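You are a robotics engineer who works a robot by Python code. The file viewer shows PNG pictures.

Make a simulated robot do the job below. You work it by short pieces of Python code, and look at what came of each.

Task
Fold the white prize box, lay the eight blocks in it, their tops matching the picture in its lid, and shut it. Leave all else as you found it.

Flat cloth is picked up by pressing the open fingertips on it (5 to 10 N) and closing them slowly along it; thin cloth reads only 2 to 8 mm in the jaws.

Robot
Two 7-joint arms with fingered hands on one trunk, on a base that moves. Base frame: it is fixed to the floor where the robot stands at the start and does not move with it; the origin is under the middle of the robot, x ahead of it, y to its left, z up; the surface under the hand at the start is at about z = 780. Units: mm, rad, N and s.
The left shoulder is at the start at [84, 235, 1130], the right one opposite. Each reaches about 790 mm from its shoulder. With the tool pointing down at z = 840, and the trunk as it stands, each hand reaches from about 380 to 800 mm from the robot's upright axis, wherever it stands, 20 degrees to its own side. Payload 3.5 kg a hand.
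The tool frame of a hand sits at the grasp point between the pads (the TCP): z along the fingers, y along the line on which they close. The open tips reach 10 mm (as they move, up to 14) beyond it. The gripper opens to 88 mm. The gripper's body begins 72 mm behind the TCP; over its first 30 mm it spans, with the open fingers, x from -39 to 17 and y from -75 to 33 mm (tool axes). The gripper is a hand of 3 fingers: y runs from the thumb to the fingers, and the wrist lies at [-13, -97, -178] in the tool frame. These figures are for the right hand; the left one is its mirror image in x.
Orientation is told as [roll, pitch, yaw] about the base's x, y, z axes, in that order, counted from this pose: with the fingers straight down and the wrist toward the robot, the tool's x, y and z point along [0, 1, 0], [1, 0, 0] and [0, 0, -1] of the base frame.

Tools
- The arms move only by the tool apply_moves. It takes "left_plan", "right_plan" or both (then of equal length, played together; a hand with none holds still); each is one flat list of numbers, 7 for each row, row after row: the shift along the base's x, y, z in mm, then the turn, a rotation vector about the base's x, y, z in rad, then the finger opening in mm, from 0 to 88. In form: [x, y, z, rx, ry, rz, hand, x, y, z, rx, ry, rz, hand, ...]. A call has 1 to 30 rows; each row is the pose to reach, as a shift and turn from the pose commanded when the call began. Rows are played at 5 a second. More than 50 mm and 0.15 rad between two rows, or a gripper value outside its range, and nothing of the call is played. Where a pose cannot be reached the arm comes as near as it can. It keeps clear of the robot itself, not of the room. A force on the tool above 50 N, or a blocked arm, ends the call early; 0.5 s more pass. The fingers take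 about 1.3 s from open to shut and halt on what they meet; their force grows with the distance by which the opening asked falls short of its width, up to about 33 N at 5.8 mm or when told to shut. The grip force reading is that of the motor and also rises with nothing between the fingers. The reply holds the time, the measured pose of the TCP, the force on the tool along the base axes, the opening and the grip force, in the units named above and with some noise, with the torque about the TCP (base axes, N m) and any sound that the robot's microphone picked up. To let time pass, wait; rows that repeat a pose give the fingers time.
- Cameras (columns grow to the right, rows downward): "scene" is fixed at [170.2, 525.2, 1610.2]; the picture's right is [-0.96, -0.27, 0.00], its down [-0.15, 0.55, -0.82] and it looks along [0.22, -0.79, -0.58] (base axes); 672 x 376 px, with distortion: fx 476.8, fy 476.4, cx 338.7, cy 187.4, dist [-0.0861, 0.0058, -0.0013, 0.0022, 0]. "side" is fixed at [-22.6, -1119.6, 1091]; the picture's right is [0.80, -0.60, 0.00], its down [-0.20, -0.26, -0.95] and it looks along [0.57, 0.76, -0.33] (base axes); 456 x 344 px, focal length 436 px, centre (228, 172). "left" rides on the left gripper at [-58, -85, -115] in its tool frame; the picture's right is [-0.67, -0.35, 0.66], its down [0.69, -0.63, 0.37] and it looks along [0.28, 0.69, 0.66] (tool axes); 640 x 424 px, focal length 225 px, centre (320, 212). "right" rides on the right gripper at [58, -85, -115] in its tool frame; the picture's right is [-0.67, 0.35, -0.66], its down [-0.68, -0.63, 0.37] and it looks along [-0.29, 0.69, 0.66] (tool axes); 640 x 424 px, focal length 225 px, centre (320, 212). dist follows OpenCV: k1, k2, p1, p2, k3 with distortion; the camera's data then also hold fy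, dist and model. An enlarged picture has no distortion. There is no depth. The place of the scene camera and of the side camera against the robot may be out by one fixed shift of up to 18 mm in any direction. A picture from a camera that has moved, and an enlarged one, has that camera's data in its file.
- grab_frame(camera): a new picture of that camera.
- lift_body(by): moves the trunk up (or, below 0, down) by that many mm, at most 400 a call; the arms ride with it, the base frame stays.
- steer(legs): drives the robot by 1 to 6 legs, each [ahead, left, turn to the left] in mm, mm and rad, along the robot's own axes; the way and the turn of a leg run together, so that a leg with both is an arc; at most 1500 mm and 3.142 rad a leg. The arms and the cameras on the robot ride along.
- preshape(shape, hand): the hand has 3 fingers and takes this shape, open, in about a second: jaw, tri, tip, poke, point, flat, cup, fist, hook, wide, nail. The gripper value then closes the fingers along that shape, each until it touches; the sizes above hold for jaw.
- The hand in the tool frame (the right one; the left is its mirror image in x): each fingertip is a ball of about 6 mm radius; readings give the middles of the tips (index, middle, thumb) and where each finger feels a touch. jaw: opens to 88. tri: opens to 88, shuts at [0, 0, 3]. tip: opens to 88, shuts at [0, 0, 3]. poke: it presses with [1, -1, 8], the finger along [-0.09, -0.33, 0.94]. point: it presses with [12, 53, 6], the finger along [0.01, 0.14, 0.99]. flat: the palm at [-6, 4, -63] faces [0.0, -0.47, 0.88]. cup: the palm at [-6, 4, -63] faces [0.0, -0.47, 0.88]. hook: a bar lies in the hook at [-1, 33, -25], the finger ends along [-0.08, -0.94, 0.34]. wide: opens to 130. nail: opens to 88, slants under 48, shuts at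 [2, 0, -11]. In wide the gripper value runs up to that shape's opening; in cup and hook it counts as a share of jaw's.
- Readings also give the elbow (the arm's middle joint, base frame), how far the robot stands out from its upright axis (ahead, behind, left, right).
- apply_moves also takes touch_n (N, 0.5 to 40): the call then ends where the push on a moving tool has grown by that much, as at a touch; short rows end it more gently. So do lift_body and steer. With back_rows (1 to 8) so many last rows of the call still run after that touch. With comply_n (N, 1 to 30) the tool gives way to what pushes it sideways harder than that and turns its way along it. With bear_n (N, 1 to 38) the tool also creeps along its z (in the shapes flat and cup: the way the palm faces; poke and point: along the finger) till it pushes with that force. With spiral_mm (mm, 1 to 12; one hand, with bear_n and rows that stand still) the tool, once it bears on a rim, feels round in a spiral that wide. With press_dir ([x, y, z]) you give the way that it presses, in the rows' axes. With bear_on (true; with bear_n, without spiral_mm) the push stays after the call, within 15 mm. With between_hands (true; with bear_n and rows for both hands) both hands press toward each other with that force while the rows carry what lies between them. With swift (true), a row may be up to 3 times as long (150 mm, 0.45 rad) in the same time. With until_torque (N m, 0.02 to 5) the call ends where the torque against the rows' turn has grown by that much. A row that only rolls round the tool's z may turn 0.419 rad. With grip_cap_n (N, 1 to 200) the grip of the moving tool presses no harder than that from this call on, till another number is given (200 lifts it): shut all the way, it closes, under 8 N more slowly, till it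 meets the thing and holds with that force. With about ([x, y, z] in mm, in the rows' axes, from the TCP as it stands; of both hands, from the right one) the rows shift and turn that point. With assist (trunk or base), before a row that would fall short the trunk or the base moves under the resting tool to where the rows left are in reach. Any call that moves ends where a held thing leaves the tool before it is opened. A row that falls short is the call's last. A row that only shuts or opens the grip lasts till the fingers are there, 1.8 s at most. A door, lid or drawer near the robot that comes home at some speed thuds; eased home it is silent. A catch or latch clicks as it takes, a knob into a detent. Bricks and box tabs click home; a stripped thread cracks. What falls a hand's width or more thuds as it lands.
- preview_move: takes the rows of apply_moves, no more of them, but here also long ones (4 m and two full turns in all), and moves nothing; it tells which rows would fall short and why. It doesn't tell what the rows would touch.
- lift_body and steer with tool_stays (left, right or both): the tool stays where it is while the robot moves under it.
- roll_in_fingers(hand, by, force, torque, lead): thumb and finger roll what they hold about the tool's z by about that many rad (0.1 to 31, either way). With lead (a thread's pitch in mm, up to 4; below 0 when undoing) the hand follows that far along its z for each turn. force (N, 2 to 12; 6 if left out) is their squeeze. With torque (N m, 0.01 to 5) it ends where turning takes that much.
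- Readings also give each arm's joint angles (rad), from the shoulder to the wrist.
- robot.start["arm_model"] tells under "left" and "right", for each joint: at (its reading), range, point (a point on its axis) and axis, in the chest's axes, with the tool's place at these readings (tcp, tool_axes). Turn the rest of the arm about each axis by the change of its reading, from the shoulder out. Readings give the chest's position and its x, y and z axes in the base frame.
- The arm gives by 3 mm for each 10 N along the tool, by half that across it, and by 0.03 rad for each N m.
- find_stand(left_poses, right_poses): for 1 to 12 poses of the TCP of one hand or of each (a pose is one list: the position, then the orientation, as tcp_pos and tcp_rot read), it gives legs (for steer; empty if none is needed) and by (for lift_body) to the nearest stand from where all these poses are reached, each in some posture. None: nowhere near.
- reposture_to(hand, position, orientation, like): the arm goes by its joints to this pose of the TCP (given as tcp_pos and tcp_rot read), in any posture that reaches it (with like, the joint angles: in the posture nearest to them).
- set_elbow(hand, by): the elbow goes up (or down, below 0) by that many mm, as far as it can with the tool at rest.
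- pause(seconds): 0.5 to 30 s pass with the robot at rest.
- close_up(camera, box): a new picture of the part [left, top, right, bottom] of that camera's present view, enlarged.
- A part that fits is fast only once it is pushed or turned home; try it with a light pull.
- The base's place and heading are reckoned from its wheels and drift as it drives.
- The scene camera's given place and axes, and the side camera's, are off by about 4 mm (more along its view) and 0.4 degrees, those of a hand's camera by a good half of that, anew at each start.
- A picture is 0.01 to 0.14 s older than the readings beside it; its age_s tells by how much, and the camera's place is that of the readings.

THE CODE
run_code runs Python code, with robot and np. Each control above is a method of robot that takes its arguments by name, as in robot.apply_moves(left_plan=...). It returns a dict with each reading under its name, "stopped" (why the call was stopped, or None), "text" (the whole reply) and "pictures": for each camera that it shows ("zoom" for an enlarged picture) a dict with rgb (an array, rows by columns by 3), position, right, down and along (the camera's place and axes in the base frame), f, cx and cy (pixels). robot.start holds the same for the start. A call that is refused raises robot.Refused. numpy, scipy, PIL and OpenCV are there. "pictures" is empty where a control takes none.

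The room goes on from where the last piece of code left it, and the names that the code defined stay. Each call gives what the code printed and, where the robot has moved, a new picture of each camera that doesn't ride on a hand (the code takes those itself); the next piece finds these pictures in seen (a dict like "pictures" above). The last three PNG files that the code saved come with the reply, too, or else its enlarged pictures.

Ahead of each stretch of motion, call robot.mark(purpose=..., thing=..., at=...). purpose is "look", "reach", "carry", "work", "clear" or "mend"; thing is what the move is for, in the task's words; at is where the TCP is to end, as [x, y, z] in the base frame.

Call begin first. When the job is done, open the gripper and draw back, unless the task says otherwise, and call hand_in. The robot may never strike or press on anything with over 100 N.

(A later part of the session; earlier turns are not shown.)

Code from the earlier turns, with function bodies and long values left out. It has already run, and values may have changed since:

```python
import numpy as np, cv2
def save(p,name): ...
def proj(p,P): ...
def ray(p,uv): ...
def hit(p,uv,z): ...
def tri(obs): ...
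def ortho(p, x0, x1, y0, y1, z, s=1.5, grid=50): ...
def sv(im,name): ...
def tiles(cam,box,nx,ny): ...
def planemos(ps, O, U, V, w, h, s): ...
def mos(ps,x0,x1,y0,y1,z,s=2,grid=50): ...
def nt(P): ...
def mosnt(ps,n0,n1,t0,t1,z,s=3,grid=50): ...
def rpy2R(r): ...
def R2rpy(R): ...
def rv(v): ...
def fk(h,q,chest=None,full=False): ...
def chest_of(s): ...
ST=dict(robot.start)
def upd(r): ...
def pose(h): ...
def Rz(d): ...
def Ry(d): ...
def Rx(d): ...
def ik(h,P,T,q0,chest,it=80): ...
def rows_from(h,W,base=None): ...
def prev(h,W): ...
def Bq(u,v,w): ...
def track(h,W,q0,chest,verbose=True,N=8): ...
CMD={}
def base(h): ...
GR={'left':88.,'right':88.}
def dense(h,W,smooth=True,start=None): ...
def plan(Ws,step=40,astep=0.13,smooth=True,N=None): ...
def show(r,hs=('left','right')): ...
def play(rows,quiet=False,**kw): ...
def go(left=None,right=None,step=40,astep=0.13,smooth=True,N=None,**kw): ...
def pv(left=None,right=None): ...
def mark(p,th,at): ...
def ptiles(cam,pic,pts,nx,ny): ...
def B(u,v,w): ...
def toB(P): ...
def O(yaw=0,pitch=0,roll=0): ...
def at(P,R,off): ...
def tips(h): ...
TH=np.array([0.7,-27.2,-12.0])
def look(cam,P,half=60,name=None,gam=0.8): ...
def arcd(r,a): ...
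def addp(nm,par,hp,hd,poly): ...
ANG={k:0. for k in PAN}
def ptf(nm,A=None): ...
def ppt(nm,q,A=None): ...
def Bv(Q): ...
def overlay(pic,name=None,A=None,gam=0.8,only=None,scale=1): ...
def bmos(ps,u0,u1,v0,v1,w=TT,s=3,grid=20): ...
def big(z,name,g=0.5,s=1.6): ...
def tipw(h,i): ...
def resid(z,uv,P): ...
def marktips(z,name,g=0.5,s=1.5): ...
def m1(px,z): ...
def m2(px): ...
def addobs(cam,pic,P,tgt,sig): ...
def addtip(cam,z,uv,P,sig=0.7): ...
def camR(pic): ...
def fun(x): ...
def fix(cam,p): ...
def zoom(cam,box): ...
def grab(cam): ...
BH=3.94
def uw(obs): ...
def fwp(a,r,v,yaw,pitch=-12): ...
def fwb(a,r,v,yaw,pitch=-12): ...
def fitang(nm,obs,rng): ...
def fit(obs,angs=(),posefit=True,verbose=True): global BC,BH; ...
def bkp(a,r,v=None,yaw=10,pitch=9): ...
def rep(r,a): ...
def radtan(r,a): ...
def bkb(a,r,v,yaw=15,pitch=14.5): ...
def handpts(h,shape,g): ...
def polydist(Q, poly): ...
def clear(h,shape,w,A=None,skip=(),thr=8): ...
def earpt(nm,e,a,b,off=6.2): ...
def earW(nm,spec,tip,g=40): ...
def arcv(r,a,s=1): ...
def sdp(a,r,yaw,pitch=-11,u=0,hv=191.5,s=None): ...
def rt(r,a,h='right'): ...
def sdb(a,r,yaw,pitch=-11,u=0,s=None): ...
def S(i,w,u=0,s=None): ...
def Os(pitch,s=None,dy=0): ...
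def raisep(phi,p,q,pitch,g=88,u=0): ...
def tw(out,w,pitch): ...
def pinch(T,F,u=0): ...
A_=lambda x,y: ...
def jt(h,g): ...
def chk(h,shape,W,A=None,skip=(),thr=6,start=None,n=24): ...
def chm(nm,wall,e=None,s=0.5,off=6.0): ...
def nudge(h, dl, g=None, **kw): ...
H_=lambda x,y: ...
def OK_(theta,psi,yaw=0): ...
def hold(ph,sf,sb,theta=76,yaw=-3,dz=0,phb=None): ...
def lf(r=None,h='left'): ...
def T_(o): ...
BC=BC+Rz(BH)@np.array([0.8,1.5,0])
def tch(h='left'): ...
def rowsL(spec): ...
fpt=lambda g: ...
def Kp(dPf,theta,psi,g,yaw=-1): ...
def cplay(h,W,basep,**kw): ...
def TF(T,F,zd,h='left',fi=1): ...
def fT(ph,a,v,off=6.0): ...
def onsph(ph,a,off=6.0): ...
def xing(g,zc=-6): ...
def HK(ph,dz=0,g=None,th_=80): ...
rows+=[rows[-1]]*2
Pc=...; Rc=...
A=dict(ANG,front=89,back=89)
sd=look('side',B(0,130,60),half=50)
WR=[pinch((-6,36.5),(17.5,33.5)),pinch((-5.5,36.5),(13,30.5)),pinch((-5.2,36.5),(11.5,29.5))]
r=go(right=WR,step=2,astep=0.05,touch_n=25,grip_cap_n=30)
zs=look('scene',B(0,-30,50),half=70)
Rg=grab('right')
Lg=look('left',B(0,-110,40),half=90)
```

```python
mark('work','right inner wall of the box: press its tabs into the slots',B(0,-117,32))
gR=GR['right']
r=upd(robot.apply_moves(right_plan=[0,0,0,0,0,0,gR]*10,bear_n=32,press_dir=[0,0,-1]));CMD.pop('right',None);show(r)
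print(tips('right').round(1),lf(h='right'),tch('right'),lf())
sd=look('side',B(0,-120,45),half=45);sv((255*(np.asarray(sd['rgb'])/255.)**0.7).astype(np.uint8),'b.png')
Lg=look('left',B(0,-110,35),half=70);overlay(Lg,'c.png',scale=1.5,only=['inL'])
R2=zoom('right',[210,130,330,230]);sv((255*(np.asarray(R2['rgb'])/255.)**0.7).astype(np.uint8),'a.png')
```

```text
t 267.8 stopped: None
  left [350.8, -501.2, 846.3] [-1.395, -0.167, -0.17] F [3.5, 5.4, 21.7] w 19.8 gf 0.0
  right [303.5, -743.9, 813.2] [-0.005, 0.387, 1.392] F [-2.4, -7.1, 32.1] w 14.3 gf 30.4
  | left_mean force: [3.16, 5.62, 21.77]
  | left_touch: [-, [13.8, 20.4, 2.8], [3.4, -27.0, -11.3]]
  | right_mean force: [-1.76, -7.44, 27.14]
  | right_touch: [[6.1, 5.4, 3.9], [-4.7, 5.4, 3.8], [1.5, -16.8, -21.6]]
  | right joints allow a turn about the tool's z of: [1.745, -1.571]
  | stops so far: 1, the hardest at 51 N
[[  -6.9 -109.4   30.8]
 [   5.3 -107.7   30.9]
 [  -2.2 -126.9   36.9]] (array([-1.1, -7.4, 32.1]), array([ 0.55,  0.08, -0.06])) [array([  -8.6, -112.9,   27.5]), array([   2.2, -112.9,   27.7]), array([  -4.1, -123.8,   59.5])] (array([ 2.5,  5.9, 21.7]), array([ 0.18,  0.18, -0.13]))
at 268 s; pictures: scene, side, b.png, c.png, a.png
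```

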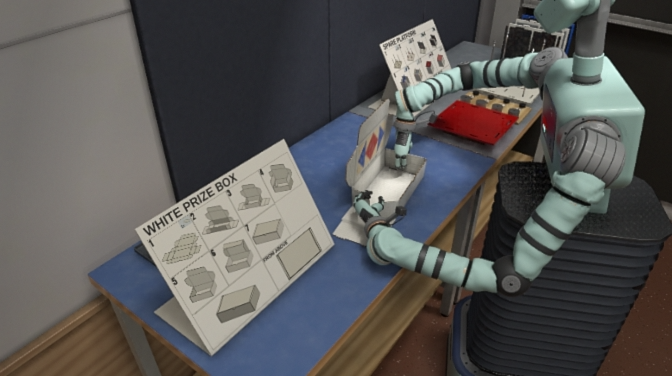

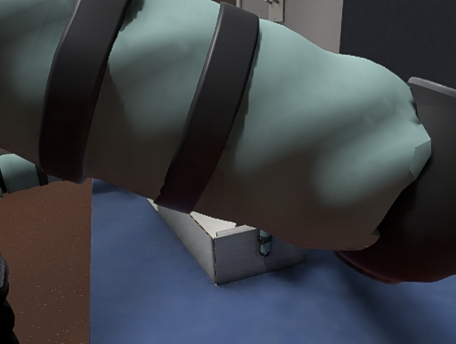

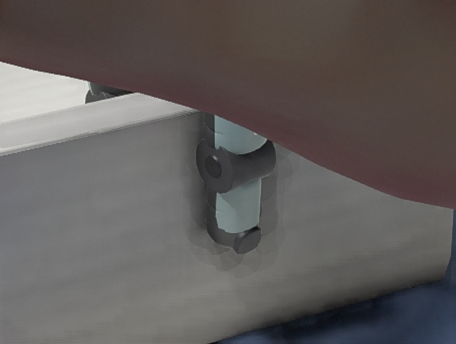

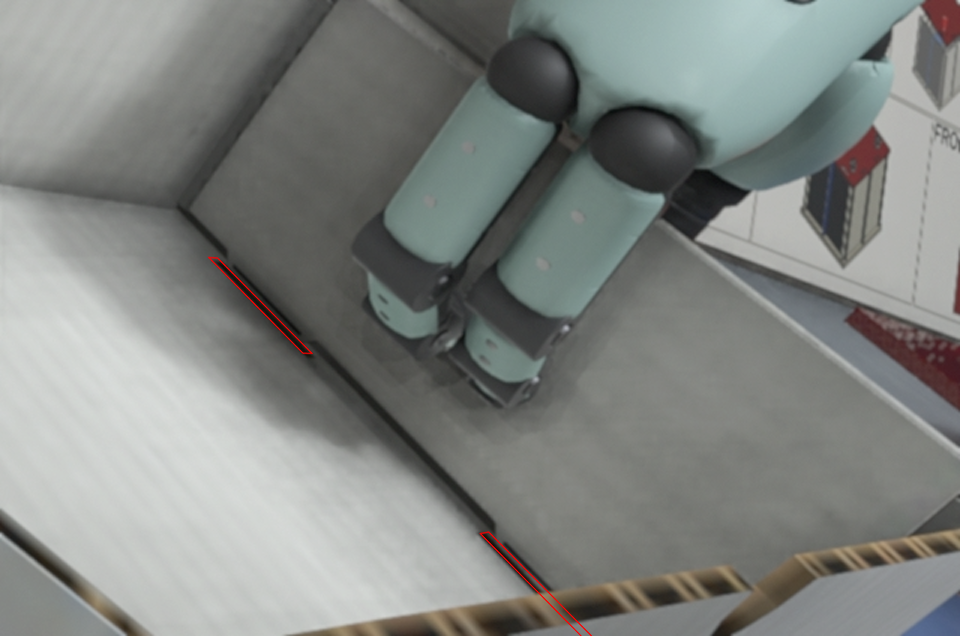

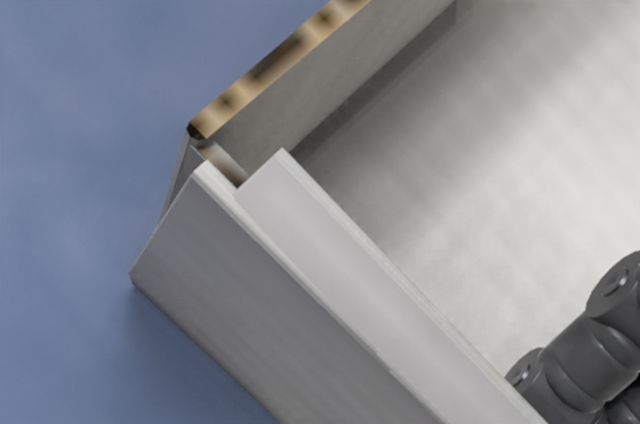

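```python
PK=np.array([-1,-1,2.5])  # centre of the poking fingertip, left hand
def hh(wL,wR,sl='jaw',sr='jaw'):
    a,ra,na=handpts('left',sl,wL[2]);b,rb,nb=handpts('right',sr,wR[2])
    a=a@wL[1].T+wL[0];b=b@wR[1].T+wR[0]
    D=np.linalg.norm(a[:,None]-b[None],axis=2)-ra[:,None]-rb[None];i,j=np.unravel_index(D.argmin(),D.shape)
    return round(D.min()),na[i],nb[j]
obs=[(zs,'outL',(68.5,189),None)]
zs=look('scene',B(0,-20,50),half=80);overlay(zs,'b.png',dict(ANG,front=86,back=87.5,outR=91,ridR=57,inR=123),scale=1.5)
wR=(*pose('right'),10)
for ypr in((-35,-22,-8),(-45,-22,0),(-25,-25,-12)):
    R=O(*ypr);w=(at(B(-44,-116.8,78),R,PK),R,0);print(ypr,hh(w,wR),(Rz(BH).T@R@[0.09,-0.33,0.94]).round(2),clear('left','jaw',w,dict(ANG,front=86,back=87.5,outR=91,ridR=57,inR=123),thr=10))
    _=track('left',[(B(-20,110,115),OK_(55,0,-8),10),(w[0]+[0,0,25],R,0),w],ST['left_joint angles'],chest_of(ST))
p_,T_2,pts,_=fk('right',ST['right_joint angles'],chest_of(ST),True);print([toB(q).round() for q in pts[3:]])
```

```text
(-35, -22, -8) (-6, 'md2', 'palm') [ 0.01 -0.06 -1.  ] {'feR/th0': 4, 'feR/md0': 7, 'outR/th0': 5, 'outR/ix0': 7, 'outR/md0': 7, 'ridR/th0': 0, 'ridR/ix0': 5, 'ridR/md0': 2, 'inR/th0': 0, 'inR/ix0': 6, 'inR/md0': 2}
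[ 326. -518.  895.] [ 0.61  0.64 -0.34  1.78  1.73 -1.18  0.83] err0.000 elbow [  37. -215.  907.]
[ 264. -736.  886.] [ 0.81  0.19 -0.83  1.93  0.73 -1.31  0.85] err0.000 elbow [  85. -359.  887.]
[ 264. -736.  861.] [ 0.77  0.2  -0.85  1.9   0.67 -1.22  0.81] err0.000 elbow [  75. -355.  880.]
(-45, -22, 0) (-1, 'md2', 'palm') [ 0.1   0.03 -1.  ] {'feR/th0': 5, 'feR/md0': 8, 'outR/th0': 5, 'outR/ix0': 6, 'outR/md0': 7, 'ridR/th0': 0, 'ridR/ix0': 5, 'ridR/md0': 2, 'inR/th0': 0, 'inR/ix0': 6, 'inR/md0': 3}
[ 326. -518.  895.] [ 0.61  0.64 -0.34  1.78  1.73 -1.18  0.83] err0.000 elbow [  37. -215.  907.]
[ 263. -736.  886.] [ 0.84  0.21 -0.84  1.92  0.78 -1.29  0.68] err0.000 elbow [  93. -356.  894.]
[ 263. -736.  861.] [ 0.8   0.22 -0.87  1.89  0.73 -1.2   0.64] err0.000 elbow [  83. -352.  886.]
(-25, -25, -12) (-5, 'md2', 'palm') [ 0.04 -0.14 -0.99] {'feR/th0': 4, 'feR/md0': 7, 'outR/th0': 4, 'outR/ix0': 7, 'outR/md0': 8, 'ridR/th0': -1, 'ridR/ix0': 5, 'ridR/md0': 3, 'inR/th0': -1, 'inR/ix0': 6, 'inR/md0': 2}
[ 326. -518.  895.] [ 0.61  0.64 -0.34  1.78  1.73 -1.18  0.83] err0.000 elbow [  37. -215.  907.]
[ 263. -736.  885.] [ 0.72  0.15 -0.83  1.97  0.53 -1.31  0.99] err0.000 elbow [  61. -368.  869.]
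[ 263. -736.  860.] [ 0.69  0.16 -0.86  1.93  0.47 -1.21  0.97] err0.000 elbow [  52. -362.  864.]
[array([-102., -404.,  238.]), array([ -49., -325.,  231.]), array([   8., -139.,  238.]), array([   8., -125.,  185.])]
at 268 s; pictures: b.png
```

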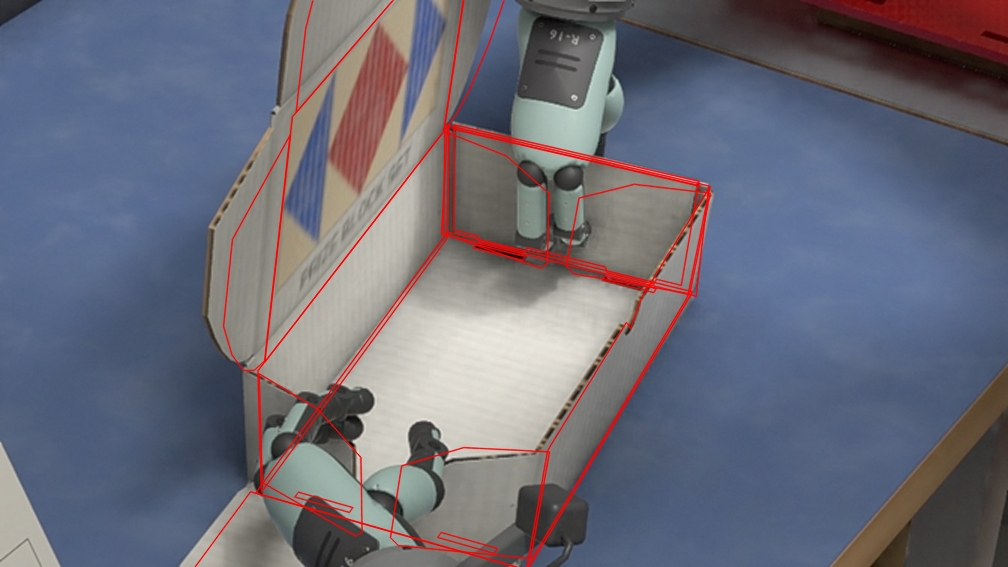

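```python
_hp=handpts
def handpts(h,shape,g):
    if shape!='poke': return _hp(h,shape,g)
    o=[]
    def chain(pts,nm):
        for i in range(len(pts)-1):
            a=np.array(pts[i],float);b=np.array(pts[i+1],float)
            for s in np.linspace(0,1,max(2,int(np.linalg.norm(b[:3]-a[:3])/5)+1)): o.append((a[:3]+(b[:3]-a[:3])*s,a[3]+(b[3]-a[3])*s,nm+str(i)))
    chain([(1,-1,2.5,6),(5,15,-35,7.5),(8,26,-68,9)],'ix');chain([(-7,-3,-40,6),(-8,7,-25,6),(-9,28,-25,7.5),(-9,26,-68,9)],'md');chain([(0,-20,-25,7),(-3,-35,-47,10),(-8,-27,-78,14)],'th')
    for x_ in(-11,7): chain([(x_,24,-72,11),(x_-5,-40,-104,18)],'palm')
    chain([(-13,-66,-138,42),(-13,-97,-178,48)],'wrist');o.append((np.array([62,-92,-122.]),21,'cam'))
    P=np.array([q[0] for q in o]);
    if h=='left':P[:,0]*=-1
    return P,np.array([q[1] for q in o]),[q[2] for q in o]
A=dict(ANG,front=86,back=87.5,outR=91,ridR=57,inR=123)
for u_,ypr in((-48,(-35,-24,0)),(-48,(-35,-28,0)),(-50,(-45,-26,5)),(-50,(-25,-26,-3)),(-50,(-60,-22,12)),(-52,(-30,-26,0))):
    R=O(*ypr);w=(at(B(u_,-116.8,75),R,PK),R,0);print(u_,ypr,hh(w,wR,'poke'),(Rz(BH).T@R@[0.09,-0.33,0.94]).round(2),{k:v for k,v in clear('left','poke',w,A,thr=10).items() if 'ix0' not in k})
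```

```text
-48 (-35, -24, 0) (7, 'md2', 'palm') [ 0.12  0.03 -0.99] {}
-48 (-35, -28, 0) (9, 'md2', 'palm') [ 0.17 -0.01 -0.98] {}
-50 (-45, -26, 5) (13, 'md2', 'palm') [ 0.2   0.04 -0.98] {}
-50 (-25, -26, -3) (9, 'md2', 'palm') [ 0.12 -0.01 -0.99] {}
-50 (-60, -22, 12) (12, 'palm0', 'cam') [ 0.26  0.11 -0.96] {}
-52 (-30, -26, 0) (12, 'md2', 'palm') [ 0.14  0.02 -0.99] {}
at 268 s; pictures: none, as the robot has not moved
```

```python
ANG.update(front=86,back=87.5,outR=91,ridR=57,inR=123)
Rk=O(-33,-27,0);Pk=at(B(-51,-116.8,79),Rk,PK)
W=[(Pc+[0,0,20],Rc,17),(B(-20,105,112),OK_(60,2,-6),17),(B(-55,0,122),O(-22,-14,-26),12),(Pk+Rz(BH)@np.array([-22,22,32]),Rk,10)]
P_,R_,g_=dense('left',W,True,(Pc,Rc,17));print(min(hh((P_[i],R_[i].as_matrix(),g_[i]),wR) for i in range(0,600,30)),chk('left','jaw',W,start=(Pc+[0,0,12],Rc,17),thr=10))
CMD['left']=(Pc,Rc);GR['left']=18
mark('reach','top of the right inner wall',W[-1][0])
rows=plan({'left':W},step=40,astep=0.13)['left']
r=cplay('left',rows,(Pc,Rc));show(r)
print(toB(pose('left')[0]).round(1),toB(W[-1][0]).round(1))
```

```text
(27, 'md0', 'palm') {'feL/th0': (4, 0), 'feL/th1': (6, 0), 'beL/md0': (0, 0), 'beL/md1': (4, 0)}
t 268.7 stopped: stopped in row 3 (left hand): the held thing left the tool; the commanded pose is now the measured one
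  left [350.3, -504.3, 862.4] [-1.329, -0.134, -0.199] F [-0.6, 0.9, 1.1] w 12.4 gf 14.0
  right [306.3, -742.0, 815.7] [0.001, 0.375, 1.391] F [-0.5, 0.2, 4.9] w 13.1 gf 30.0
  | right_touch: [[4.5, 5.0, 3.2], [-7.5, 7.0, 5.7], [0.0, -6.1, -0.3]]
  | left joints allow a turn about the tool's z of: [1.396, -2.443]
  | stops so far: 1, the hardest at 51 N
  | stopped in row 3 (left hand): the held thing left the tool; the commanded pose is now the measured one
[  1.4 127.7  82.4] [-72.7 -93.8 113.7]
at 269 s; pictures: scene, side
```

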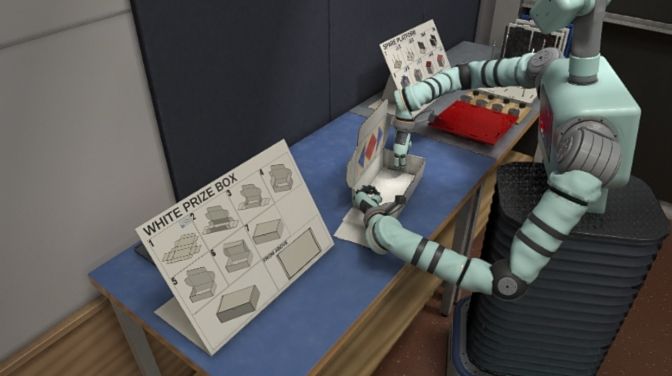

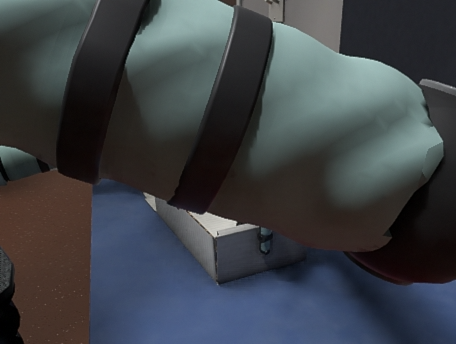

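```python
CMD.clear();GR['left']=17
r=go(left=W[1:],step=40);
r=upd(robot.preshape(shape='poke',hand='left'));show(r);print(ST['left_fingertips'],ST['left_grip_width'])
zs=look('scene',B(-10,-60,60),half=70);overlay(zs,'b.png',scale=1.5)
Lg=grab('left');overlay(Lg,'a.png',scale=1.5,gam=0.6)
Rg=grab('right');overlay(Rg,'c.png',scale=1.5)
print(tips('right').round(1),tips('left').round(1))
```

```text
t 271.6 stopped: None
  left [237.2, -711.2, 895.0] [0.004, -0.471, -0.753] F [-0.4, 0.0, 0.0] w 10.8 gf 0.0
  | right_touch: [[2.9, 6.0, 2.6], [-7.3, 7.4, 6.0], [-0.8, -5.5, 0.6]]
  | left joints allow a turn about the tool's z of: [5.585, -0.524]
  | stops so far: 1, the hardest at 51 N
t 273.2 stopped: None
  left [237.5, -710.7, 894.9] [0.0, -0.471, -0.754] F [0.6, 0.8, 0.5] w 0.0 gf 0.0
  right [305.2, -743.8, 815.4] [0.0, 0.373, 1.39] F [1.2, 0.5, 6.2] w 13.3 gf 30.4
  | right_touch: [[8.9, 6.2, 3.9], [-5.7, 5.5, 5.4], [1.1, -4.9, 0.1]]
  | stops so far: 1, the hardest at 51 N
[[-1.4, 4.7, 4.0], [7.4, -3.2, -34.5], [-7.9, 1.7, -31.4]] 0.0
[[  -6.8 -109.3   31.8]
 [   7.3 -107.3   31.5]
 [  -1.6 -124.7   37.4]] [[-69.  -99.8 113.5]
 [-84.8 -79.1 144.2]
 [-88.3 -95.  143.7]]
at 273 s; pictures: scene, side, b.png, a.png, c.png
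```

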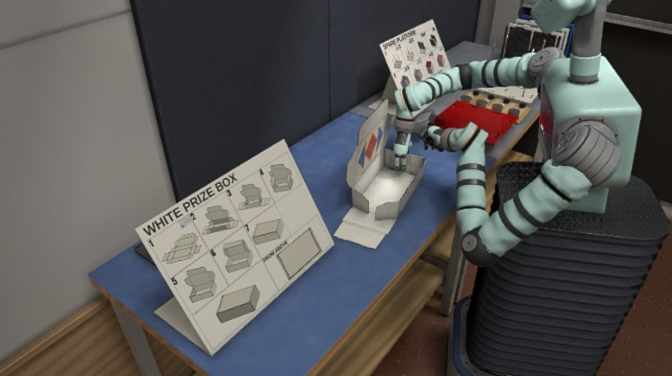

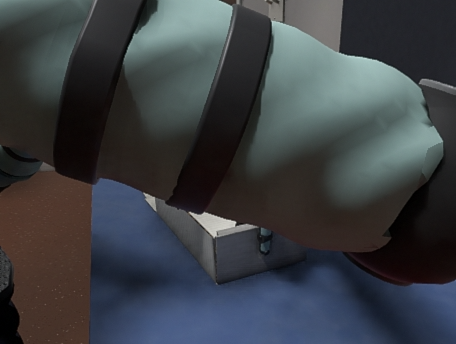

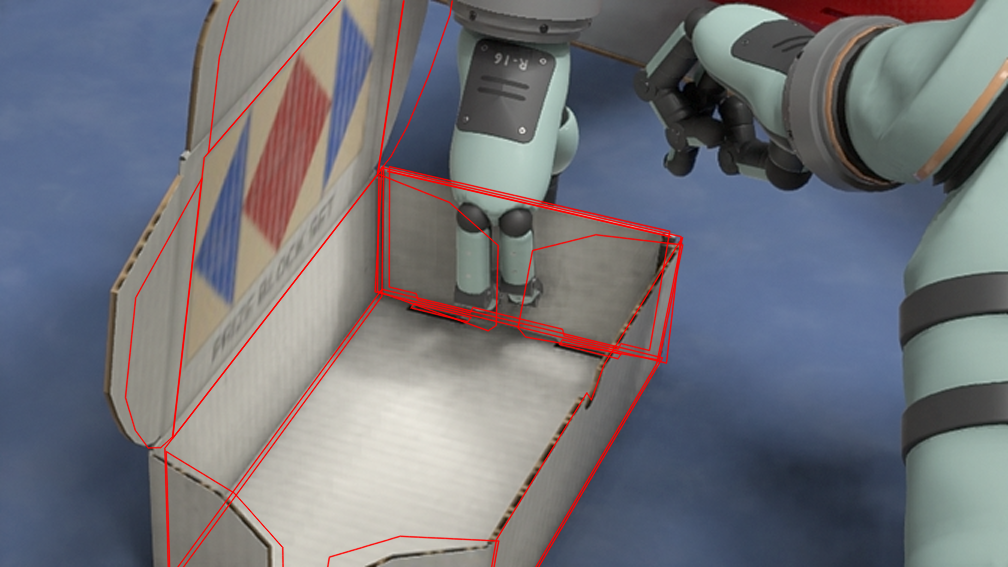

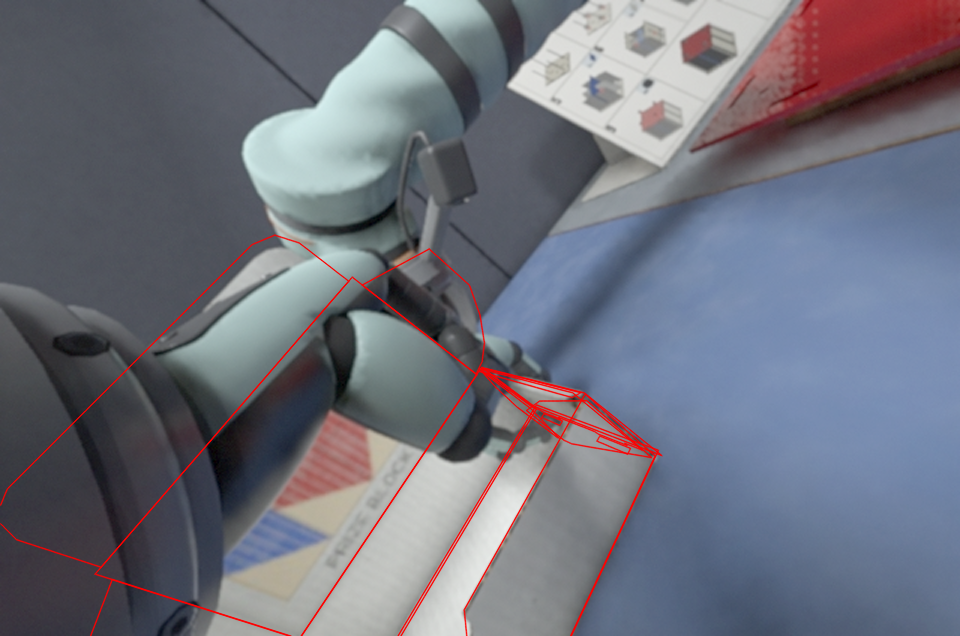

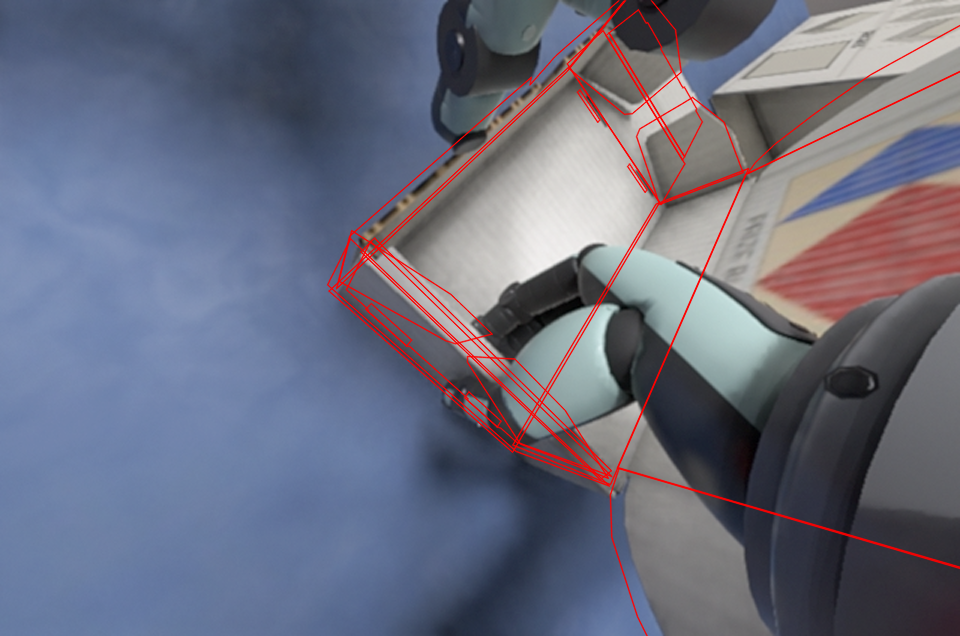

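```python
R2=zoom('right',[210,130,330,230]);sv((255*(np.asarray(R2['rgb'])/255.)**0.7).astype(np.uint8),'a.png')
L2=zoom('left',[330,230,450,320]);sv((255*(np.asarray(L2['rgb'])/255.)**0.7).astype(np.uint8),'b.png')
z2=look('scene',B(0,-118,40),half=40);sv((255*(np.asarray(z2['rgb'])/255.)**0.7).astype(np.uint8),'c.png')
```

```text
at 273 s; pictures: a.png, b.png, c.png
```

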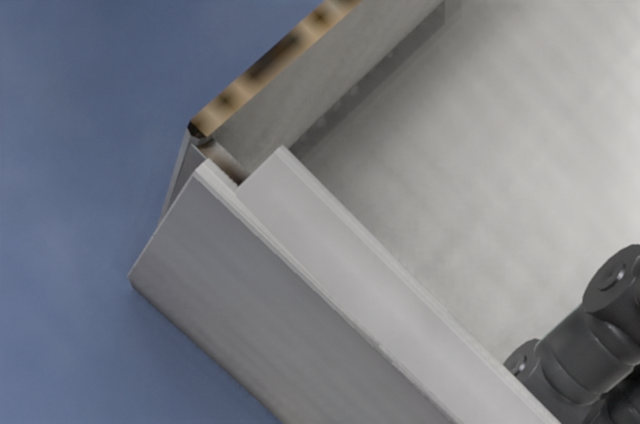

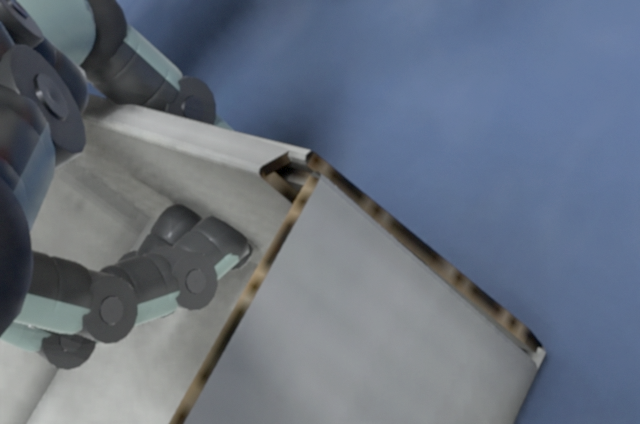

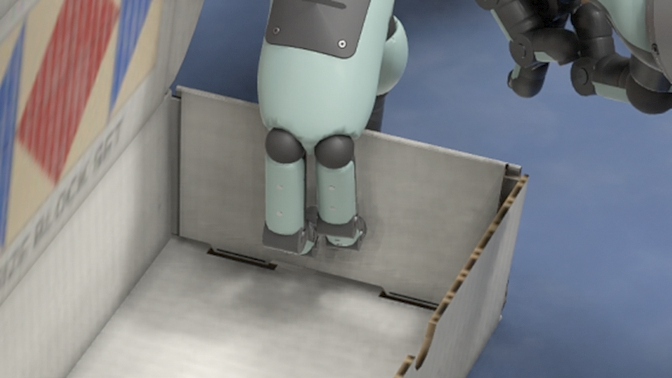

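```python
print('ridge crease2 corner',T_([(R2,(280,147)),(L2,(263,169)),(z2,(506,163))]))
print('outer top corner',T_([(R2,(196,172)),(L2,(312,151)),(z2,(521,169))]))
print('outer bottom corner',T_([(R2,(130,279)),(L2,(545,352))]))
print('front top corner',T_([(R2,(189,127)),(L2,(319,176)),(z2,(527,177))]))
print('slots',toB(hit(z2,(242,259),782.8)).round(1),'tip',toB(tipw('left',0)).round(1),T_([(z2,(527,84)),(L2,(0,0))])if 0 else proj(z2,tipw('left',0)).round())
```

```text
ridge crease2 corner (array([ -60.3, -114. ,   70.4]), [1.4, 0.8, 1.3])
outer top corner (array([ -64.4, -120.8,   65.8]), [1.1, 0.3, 1.3])
outer bottom corner (array([ -62.8, -120.2,   -2.1]), [0.0, 0.0])
front top corner (array([ -68. , -117.3,   65.1]), [0.9, 0.5, 1.0])
slots [  36.4 -113.5    2.8] tip [-69.  -99.8 113.5] [526.  86.]
at 273 s; pictures: none, as the robot has not moved
```

```python
BC=BC+Rz(BH)@np.array([3,2.5,0])
PK=np.array([-1.3,3.8,3.5]);GR['left']=0
Pk=at(B(-50,-117.3,82),Rk,PK)
mark('reach','top of the right inner wall',Pk)
r=go(left=[(Pk+Rz(BH)@np.array([-5,5,14]),Rk,0),(Pk,Rk,0)],step=14);print(tips('left').round(1),ST['left_fingertips'],lf())
e=B(-50,-117.3,0)-tipw('left',0);e[2]=0
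rows=[];rr=[]
for i,d in enumerate((3,6,8,10,12,14,16,18,20,20,20)):
    rows+=[float(e[0]),float(e[1]),-d,0,0,0,0];rr+=[0,0,-min(3,0.4*i),0,0,0,float(gR)]
print(e.round(1))
mark('work','right inner wall of the box: press its tabs into the slots',Pk+[0,0,-10])
r=upd(robot.apply_moves(left_plan=rows,right_plan=rr,touch_n=32,grip_cap_n=16));CMD.clear();show(r)
print(tips('left').round(1),tips('right').round(1),lf(),tch())
R2=zoom('right',[210,130,330,230]);sv((255*(np.asarray(R2['rgb'])/255.)**0.7).astype(np.uint8),'a.png')
z2=look('scene',B(0,-118,40),half=40);sv((255*(np.asarray(z2['rgb'])/255.)**0.7).astype(np.uint8),'c.png')
```

```text
t 274.4 stopped: None
  left [255.6, -730.8, 864.6] [0.0, -0.47, -0.752] F [-0.4, -0.5, 0.6] w 0.0 gf 0.1
  | right_touch: [[7.5, 6.3, 4.3], [-6.4, 6.3, 5.4], [1.2, -5.1, 0.3]]
  | left joints allow a turn about the tool's z of: [2.443, -0.524]
  | stops so far: 1, the hardest at 51 N
[[ -54.8 -116.7   82.3]
 [ -67.9  -96.9  119.2]
 [ -73.  -108.7  114.4]] [[-1.8, 0.2, 2.7], [7.7, -2.5, -40.1], [-5.0, -2.8, -34.8]] (array([-0.3, -0.6,  0.6]), array([0.01, 0.  , 0.  ]))
[ 4.6 -1.4  0. ]
t 276.9 stopped: None
  left [258.5, -733.8, 854.6] [-0.003, -0.485, -0.756] F [1.5, -3.5, 22.4] w 0.0 gf 0.0
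  right [304.1, -742.7, 814.3] [-0.003, 0.38, 1.393] F [1.7, 0.1, 10.6] w 15.2 gf 16.0
  | left_mean force: [-0.7, -1.89, 22.76]
  | left_touch: [[1.1, 2.2, 7.1], -, -]
  | right_mean force: [2.3, 0.63, 9.99]
  | right_touch: [[5.2, 4.6, 1.7], [-13.1, 5.2, 4.8], [0.6, -5.5, 0.1]]
  | left joints allow a turn about the tool's z of: [1.047, -0.524]
  | right joints allow a turn about the tool's z of: [1.222, -1.571]
  | stops so far: 1, the hardest at 51 N
[[ -49.3 -121.4   73.3]
 [ -64.8  -98.9  108.9]
 [ -69.9 -110.8  104.1]] [[  -9.2 -109.4   29.9]
 [   4.7 -109.3   30.7]
 [  -5.7 -127.4   36.9]] (array([ 2.1, -3.2, 22.4]), array([-0.05, -0.13,  0.01])) [array([ -46.6, -118.9,   69.3]), None, None]
at 277 s; pictures: scene, side, a.png, c.png
```

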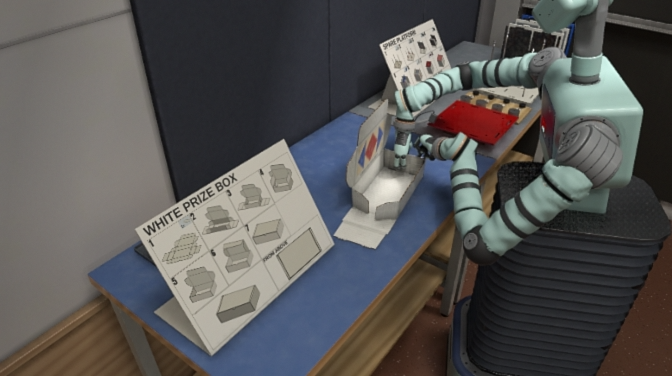

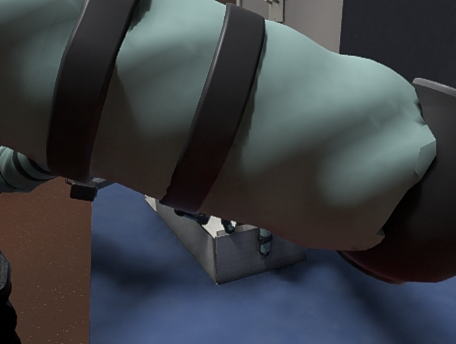

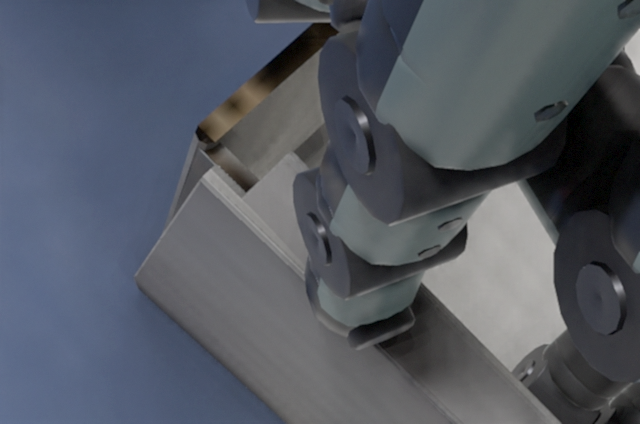

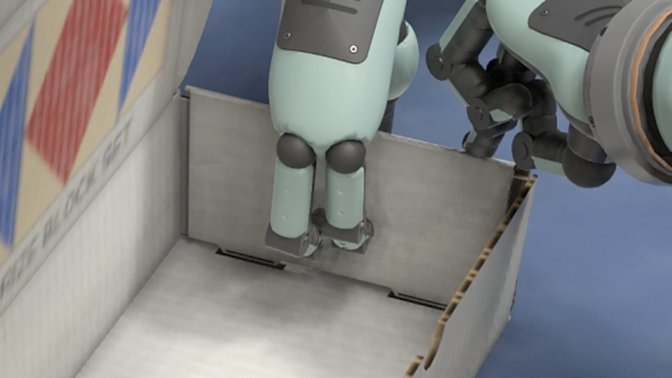

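```python
rows=nudge('left',[(0,0,7,0),(0,1,13,0),(0,4.5,14,0),(0,4.5,10,0),(0,4.5,6,0),(0,4.8,2,0),(0,5.1,-1,0),(0,5.4,-3.5,0),(0,5.5,-5.5,0),(0,5.5,-5.5,0),(0,5.5,-5.5,0)])
r=upd(robot.apply_moves(left_plan=rows));show(r)
print(tips('left').round(1),tips('right').round(1),lf(),tch())
R2=zoom('right',[210,130,330,230]);sv((255*(np.asarray(R2['rgb'])/255.)**0.7).astype(np.uint8),'a.png')
z2=look('scene',B(0,-118,40),half=40);sv((255*(np.asarray(z2['rgb'])/255.)**0.7).astype(np.uint8),'c.png')
```

```text
t 279.2 stopped: None
  left [257.1, -724.4, 852.2] [-0.005, -0.489, -0.752] F [-3.8, 6.6, 31.3] w 0.0 gf 0.0
  right [304.7, -743.8, 812.5] [-0.006, 0.383, 1.391] F [1.0, -3.1, 4.9] w 15.2 gf 16.1
  | left_mean force: [-4.39, 6.57, 31.17]
  | left_touch: [[-3.8, 3.0, 7.5], -, -]
  | right_mean force: [1.98, -2.91, 5.87]
  | right_touch: [[4.8, 5.8, 2.2], [-10.6, 6.8, 4.9], [-0.8, -6.1, 0.4]]
  | left joints allow a turn about the tool's z of: [1.047, -0.524]
  | heard: click, click
  | stops so far: 1, the hardest at 51 N
[[ -56.  -109.    69.9]
 [ -67.9  -89.8  106.4]
 [ -72.7 -102.3  101. ]] [[ -10.1 -110.7   27.9]
 [   4.9 -109.8   29.2]
 [  -4.8 -127.3   35. ]] (array([-4.9,  5.8, 31.3]), array([-0.19, -0.04, -0.03])) [array([ -51.5, -114.5,   67. ]), None, None]
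at 279 s; pictures: scene, side, a.png, c.png
```

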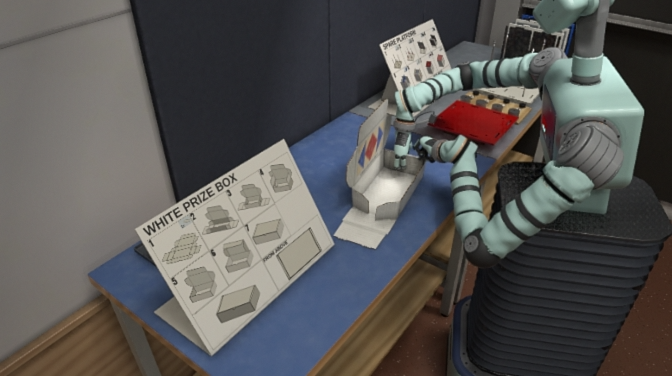

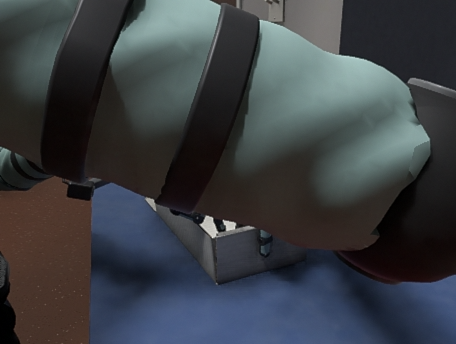

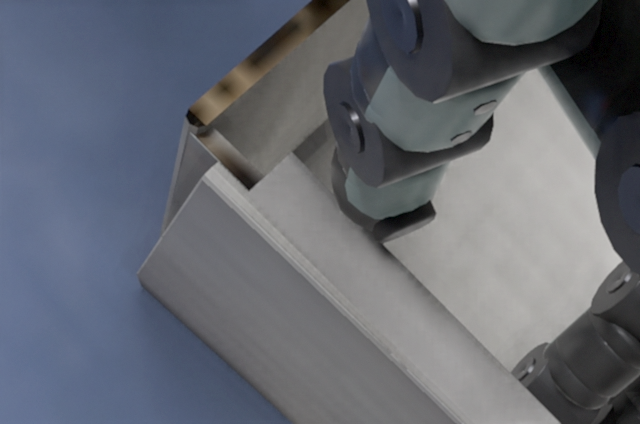

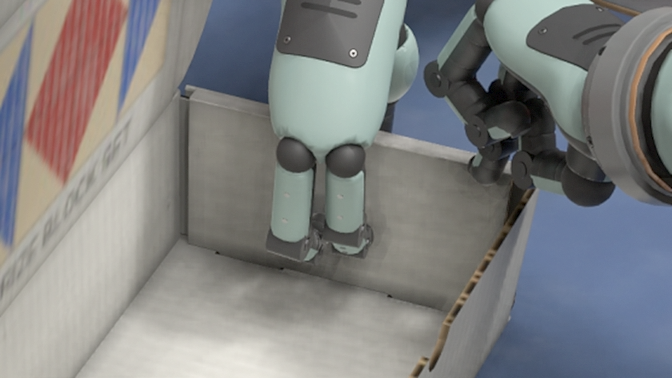

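```python
ANG.update(front=88,back=88,outR=90,ridR=90,inR=90,feR=90,beR=90,feL=62,beL=66)
zs=look('scene',B(0,90,30),half=90);overlay(zs,'b.png',scale=1.5)
SV=1;THL=TH*[-1,1,1]
Rs=O(-122,-11)
WLh=[(B(-62,-100,112),O(-38,-25),0),(B(-62,40,135),O(-70,-16),0),(at(B(-15,215,95),O(-105,-11),THL),O(-105,-11),0),(at(B(0,270,45),Rs,THL),Rs,0)]
print(pv(left=WLh+[(at(B(0,269,6),Rs,THL),Rs,0)]))
_=track('left',WLh+[(at(B(0,269,6),Rs,THL),Rs,0),sdp(70,64,-116),sdb(112,55,-92,-13),sdb(154,54,-90,-18)],ST['left_joint angles'],chest_of(ST))
WRh=[(B(-2,-116,48),O(90,10),40),(B(-4,-113,92),O(86,-4),50),(B(-10,-60,92),O(80,-4),50),(B(-10,-28,45),O(76,-2),50),(B(-10,-28,20),O(76,0),50)]
print(chk('right','jaw',WRh,start=(*pose('right'),14),n=40,thr=8));_=track('right',WRh,ST['right_joint angles'],chest_of(ST))
```

```text
['every row is in reach']
[ 251. -715.  892.] [ 0.81  0.28 -0.9   2.07  0.62 -1.34  0.92] err0.000 elbow [  89. -334.  889.]
[ 276. -578.  915.] [ 1.04  0.85 -0.84  1.96  1.8  -1.04 -0.08] err0.000 elbow [ 116. -194. 1010.]
[ 341. -440.  868.] [ 1.17  0.79 -0.85  1.19  2.64 -1.88 -0.93] err0.000 elbow [ 142. -218. 1030.]
[ 358. -384.  818.] [ 1.28  0.59 -0.94  0.6   2.82 -2.37 -1.22] err0.001 elbow [ 173. -279. 1033.]
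[ 358. -385.  779.] [ 1.31  0.45 -0.95  0.3   2.74 -2.37 -1.4 ] err0.001 elbow [ 181. -320. 1024.]
[ 352. -437.  841.] [ 1.24  0.65 -0.92  0.91  2.73 -2.11 -1.07] err0.001 elbow [ 164. -259. 1029.]
[ 356. -482.  832.] [ 1.1   0.72 -0.84  1.21  2.43 -1.56 -0.92] err0.000 elbow [ 137. -230. 1002.]
[ 351. -513.  811.] [ 1.04  0.64 -0.82  1.18  2.41 -1.47 -0.97] err0.000 elbow [ 133. -245.  980.]
{'feR/th0': (5, 0), 'feR/th1': (5, 0), 'feR/ix0': (3, 0), 'feR/md0': (6, 0), 'beR/th0': (8, 0), 'beR/md0': (3, 0), 'outR/th0': (1, 0), 'outR/th1': (-2, 0), 'outR/ix0': (7, 0), 'outR/md0': (7, 0), 'ridR/th0': (7, 0), 'ridR/th1': (-1, 0), 'inR/th0': (7, 0), 'inR/th1': (4, 0), 'inR/ix0': (1, 0), 'inR/md0': (1, 0), 'wingR/wrist': (4, 15)}
[ 307. -742.  828.] [ 0.93  0.94 -0.81  1.84  1.79 -1.45 -0.  ] err0.001 elbow [  132. -1033.  1007.]
[ 306. -738.  872.] [ 0.81  1.02 -0.63  1.94  1.84 -1.27 -0.08] err0.001 elbow [  103. -1061.  1005.]
[ 309. -685.  872.] [ 0.9   0.9  -0.72  1.96  1.63 -1.26  0.2 ] err0.001 elbow [  129. -1029.   994.]
[ 315. -654.  825.] [ 0.89  0.76 -0.8   1.87  1.43 -1.24  0.3 ] err0.000 elbow [ 135. -996.  966.]
[ 315. -654.  800.] [ 0.87  0.73 -0.83  1.82  1.39 -1.24  0.27] err0.000 elbow [ 133. -989.  957.]
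at 279 s; pictures: scene, side, b.png
```

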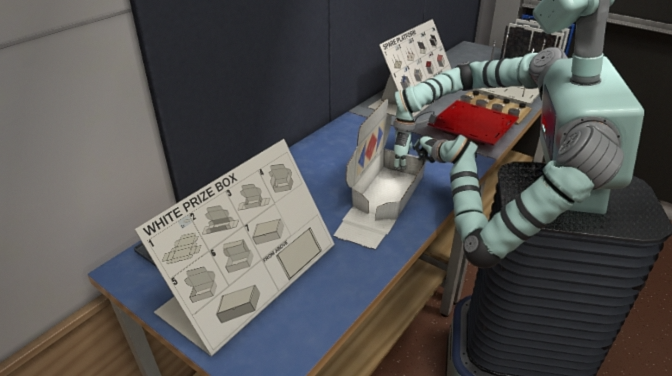

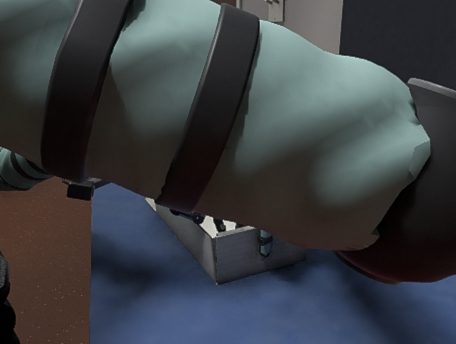

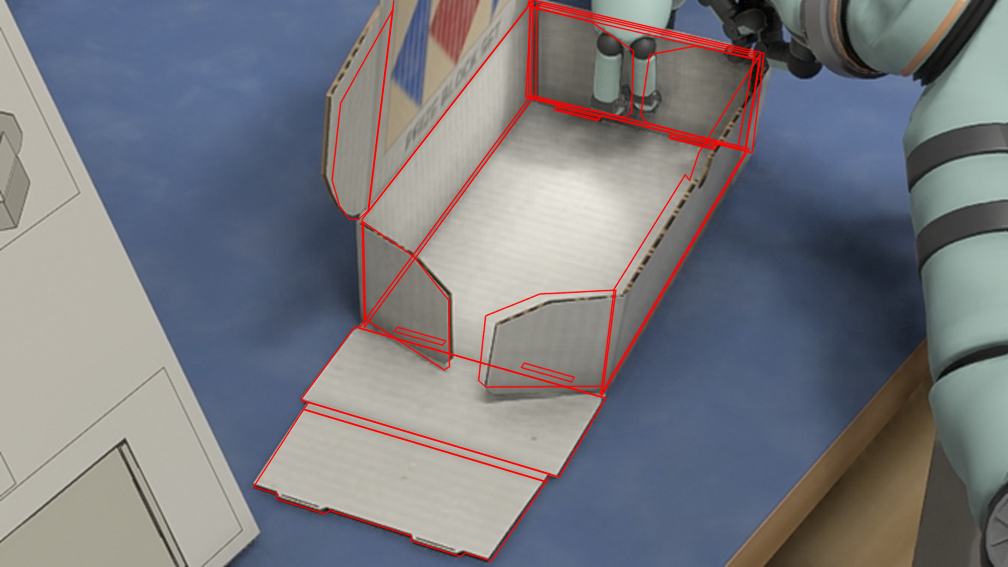

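```python
pl,Rl=pose('left');pr,Rr=pose('right');CMD.clear();GR['left']=0
BHn=5.0;BCn=np.array([326.,-650,780]);Q=Rz(BHn-BH)
def mv(s):
    Qs=Rz((BHn-BH)*s);return (BC+(BCn-BC)*s+Qs@(pr-BC)+[0,0,3.5],Qs@Rr,gR)
WR_=[(pr+[0,0,1.5],Rr,gR),(pr+[0,0,3],Rr,gR),(pr+[0,0,3.5],Rr,gR)]+[mv(s) for s in(0.08,0.22,0.4,0.6,0.78,0.92,1,1)]
_BC,_BH=BC,BH;BC,BH=BCn,BHn
Rs=O(-122,-11)
WLh=[(pl+[-8,6,52],Rl,0),(B(-90,10,150),O(-62,-18),0),(at(B(-35,215,110),O(-100,-11),THL),O(-100,-11),0),(at(B(0,272,48),Rs,THL),Rs,0)]
print(chk('left','poke',WLh,n=50,thr=15));_=track('left',WLh+[(at(B(0,269,6),Rs,THL),Rs,0)],ST['left_joint angles'],chest_of(ST))
BC,BH=_BC,_BH
rl=plan({'left':WLh},step=42,astep=0.13)['left'];print(len(rl),len(WR_))
while len(WR_)<len(rl): WR_.append(WR_[-1])
print([hh(a,b,'poke')[0] for a,b in zip(rl,WR_)]);_=track('right',WR_[-1:],ST['right_joint angles'],chest_of(ST))
```

```text
{'front/ix0': (0, 0)}
[ 249. -718.  904.] [ 0.76  0.21 -0.89  2.1   0.49 -1.41  0.97] err0.000 elbow [  74. -350.  875.]
[ 235. -648.  930.] [ 0.89  0.49 -0.75  2.23  1.11 -1.49  0.82] err0.000 elbow [ 108. -275.  926.]
[ 271. -468.  883.] [ 0.84  0.91 -0.59  1.81  2.23 -1.5  -0.49] err0.000 elbow [  73. -166.  987.]
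[ 290. -405.  821.] [ 0.91  0.83 -0.67  1.38  2.54 -1.93 -0.92] err0.000 elbow [  93. -188.  983.]
[ 290. -408.  779.] [ 0.87  0.76 -0.67  1.29  2.45 -1.91 -1.01] err0.000 elbow [  91. -202.  963.]
13 11
[13, 21, 42, 70, 100, 125, 149, 173, 198, 219, 236, 252, 270]
[ 332. -769.  816.] [ 1.06  0.88 -0.91  1.66  1.89 -1.67 -0.21] err0.000 elbow [  158. -1008.  1019.]
at 279 s; pictures: none, as the robot has not moved
```

```python
mark('carry','white prize box: turn it so its left flap is in reach',WR_[-1][0])
r=play({'left':rl,'right':WR_},grip_cap_n=30);BC,BH=BCn.copy(),BHn
r=upd(robot.preshape(shape='nail',hand='left'));GR['left']=88
zs=look('scene',B(0,70,30),half=100);overlay(zs,'b.png',scale=1.5)
Lg=grab('left');overlay(Lg,'a.png',scale=1.5,gam=0.7)
Rg=grab('right');save(Rg,'c.png');print(ST['stands out'],ST['left_grip_width'])
```

```text
t 282.8 stopped: None
  left [294.2, -406.0, 807.9] [0.009, -0.181, -2.046] F [0.7, 0.1, -0.5] w 0.0 gf 0.1
  right [331.7, -768.2, 813.1] [-0.003, 0.373, 1.657] F [-0.4, -0.5, 1.3] w 13.1 gf 30.1
  | right_touch: [[8.3, 6.3, 5.0], [-5.6, 6.1, 5.4], [1.4, -5.2, -0.4]]
  | left joints allow a turn about the tool's z of: [3.142, -2.967]
  | right joints allow a turn about the tool's z of: [2.094, -3.84]
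  | stops so far: 1, the hardest at 51 N
[604.0, 257.0, 490.0, 485.0] 79.5
at 284 s; pictures: scene, side, b.png, a.png, c.png
```

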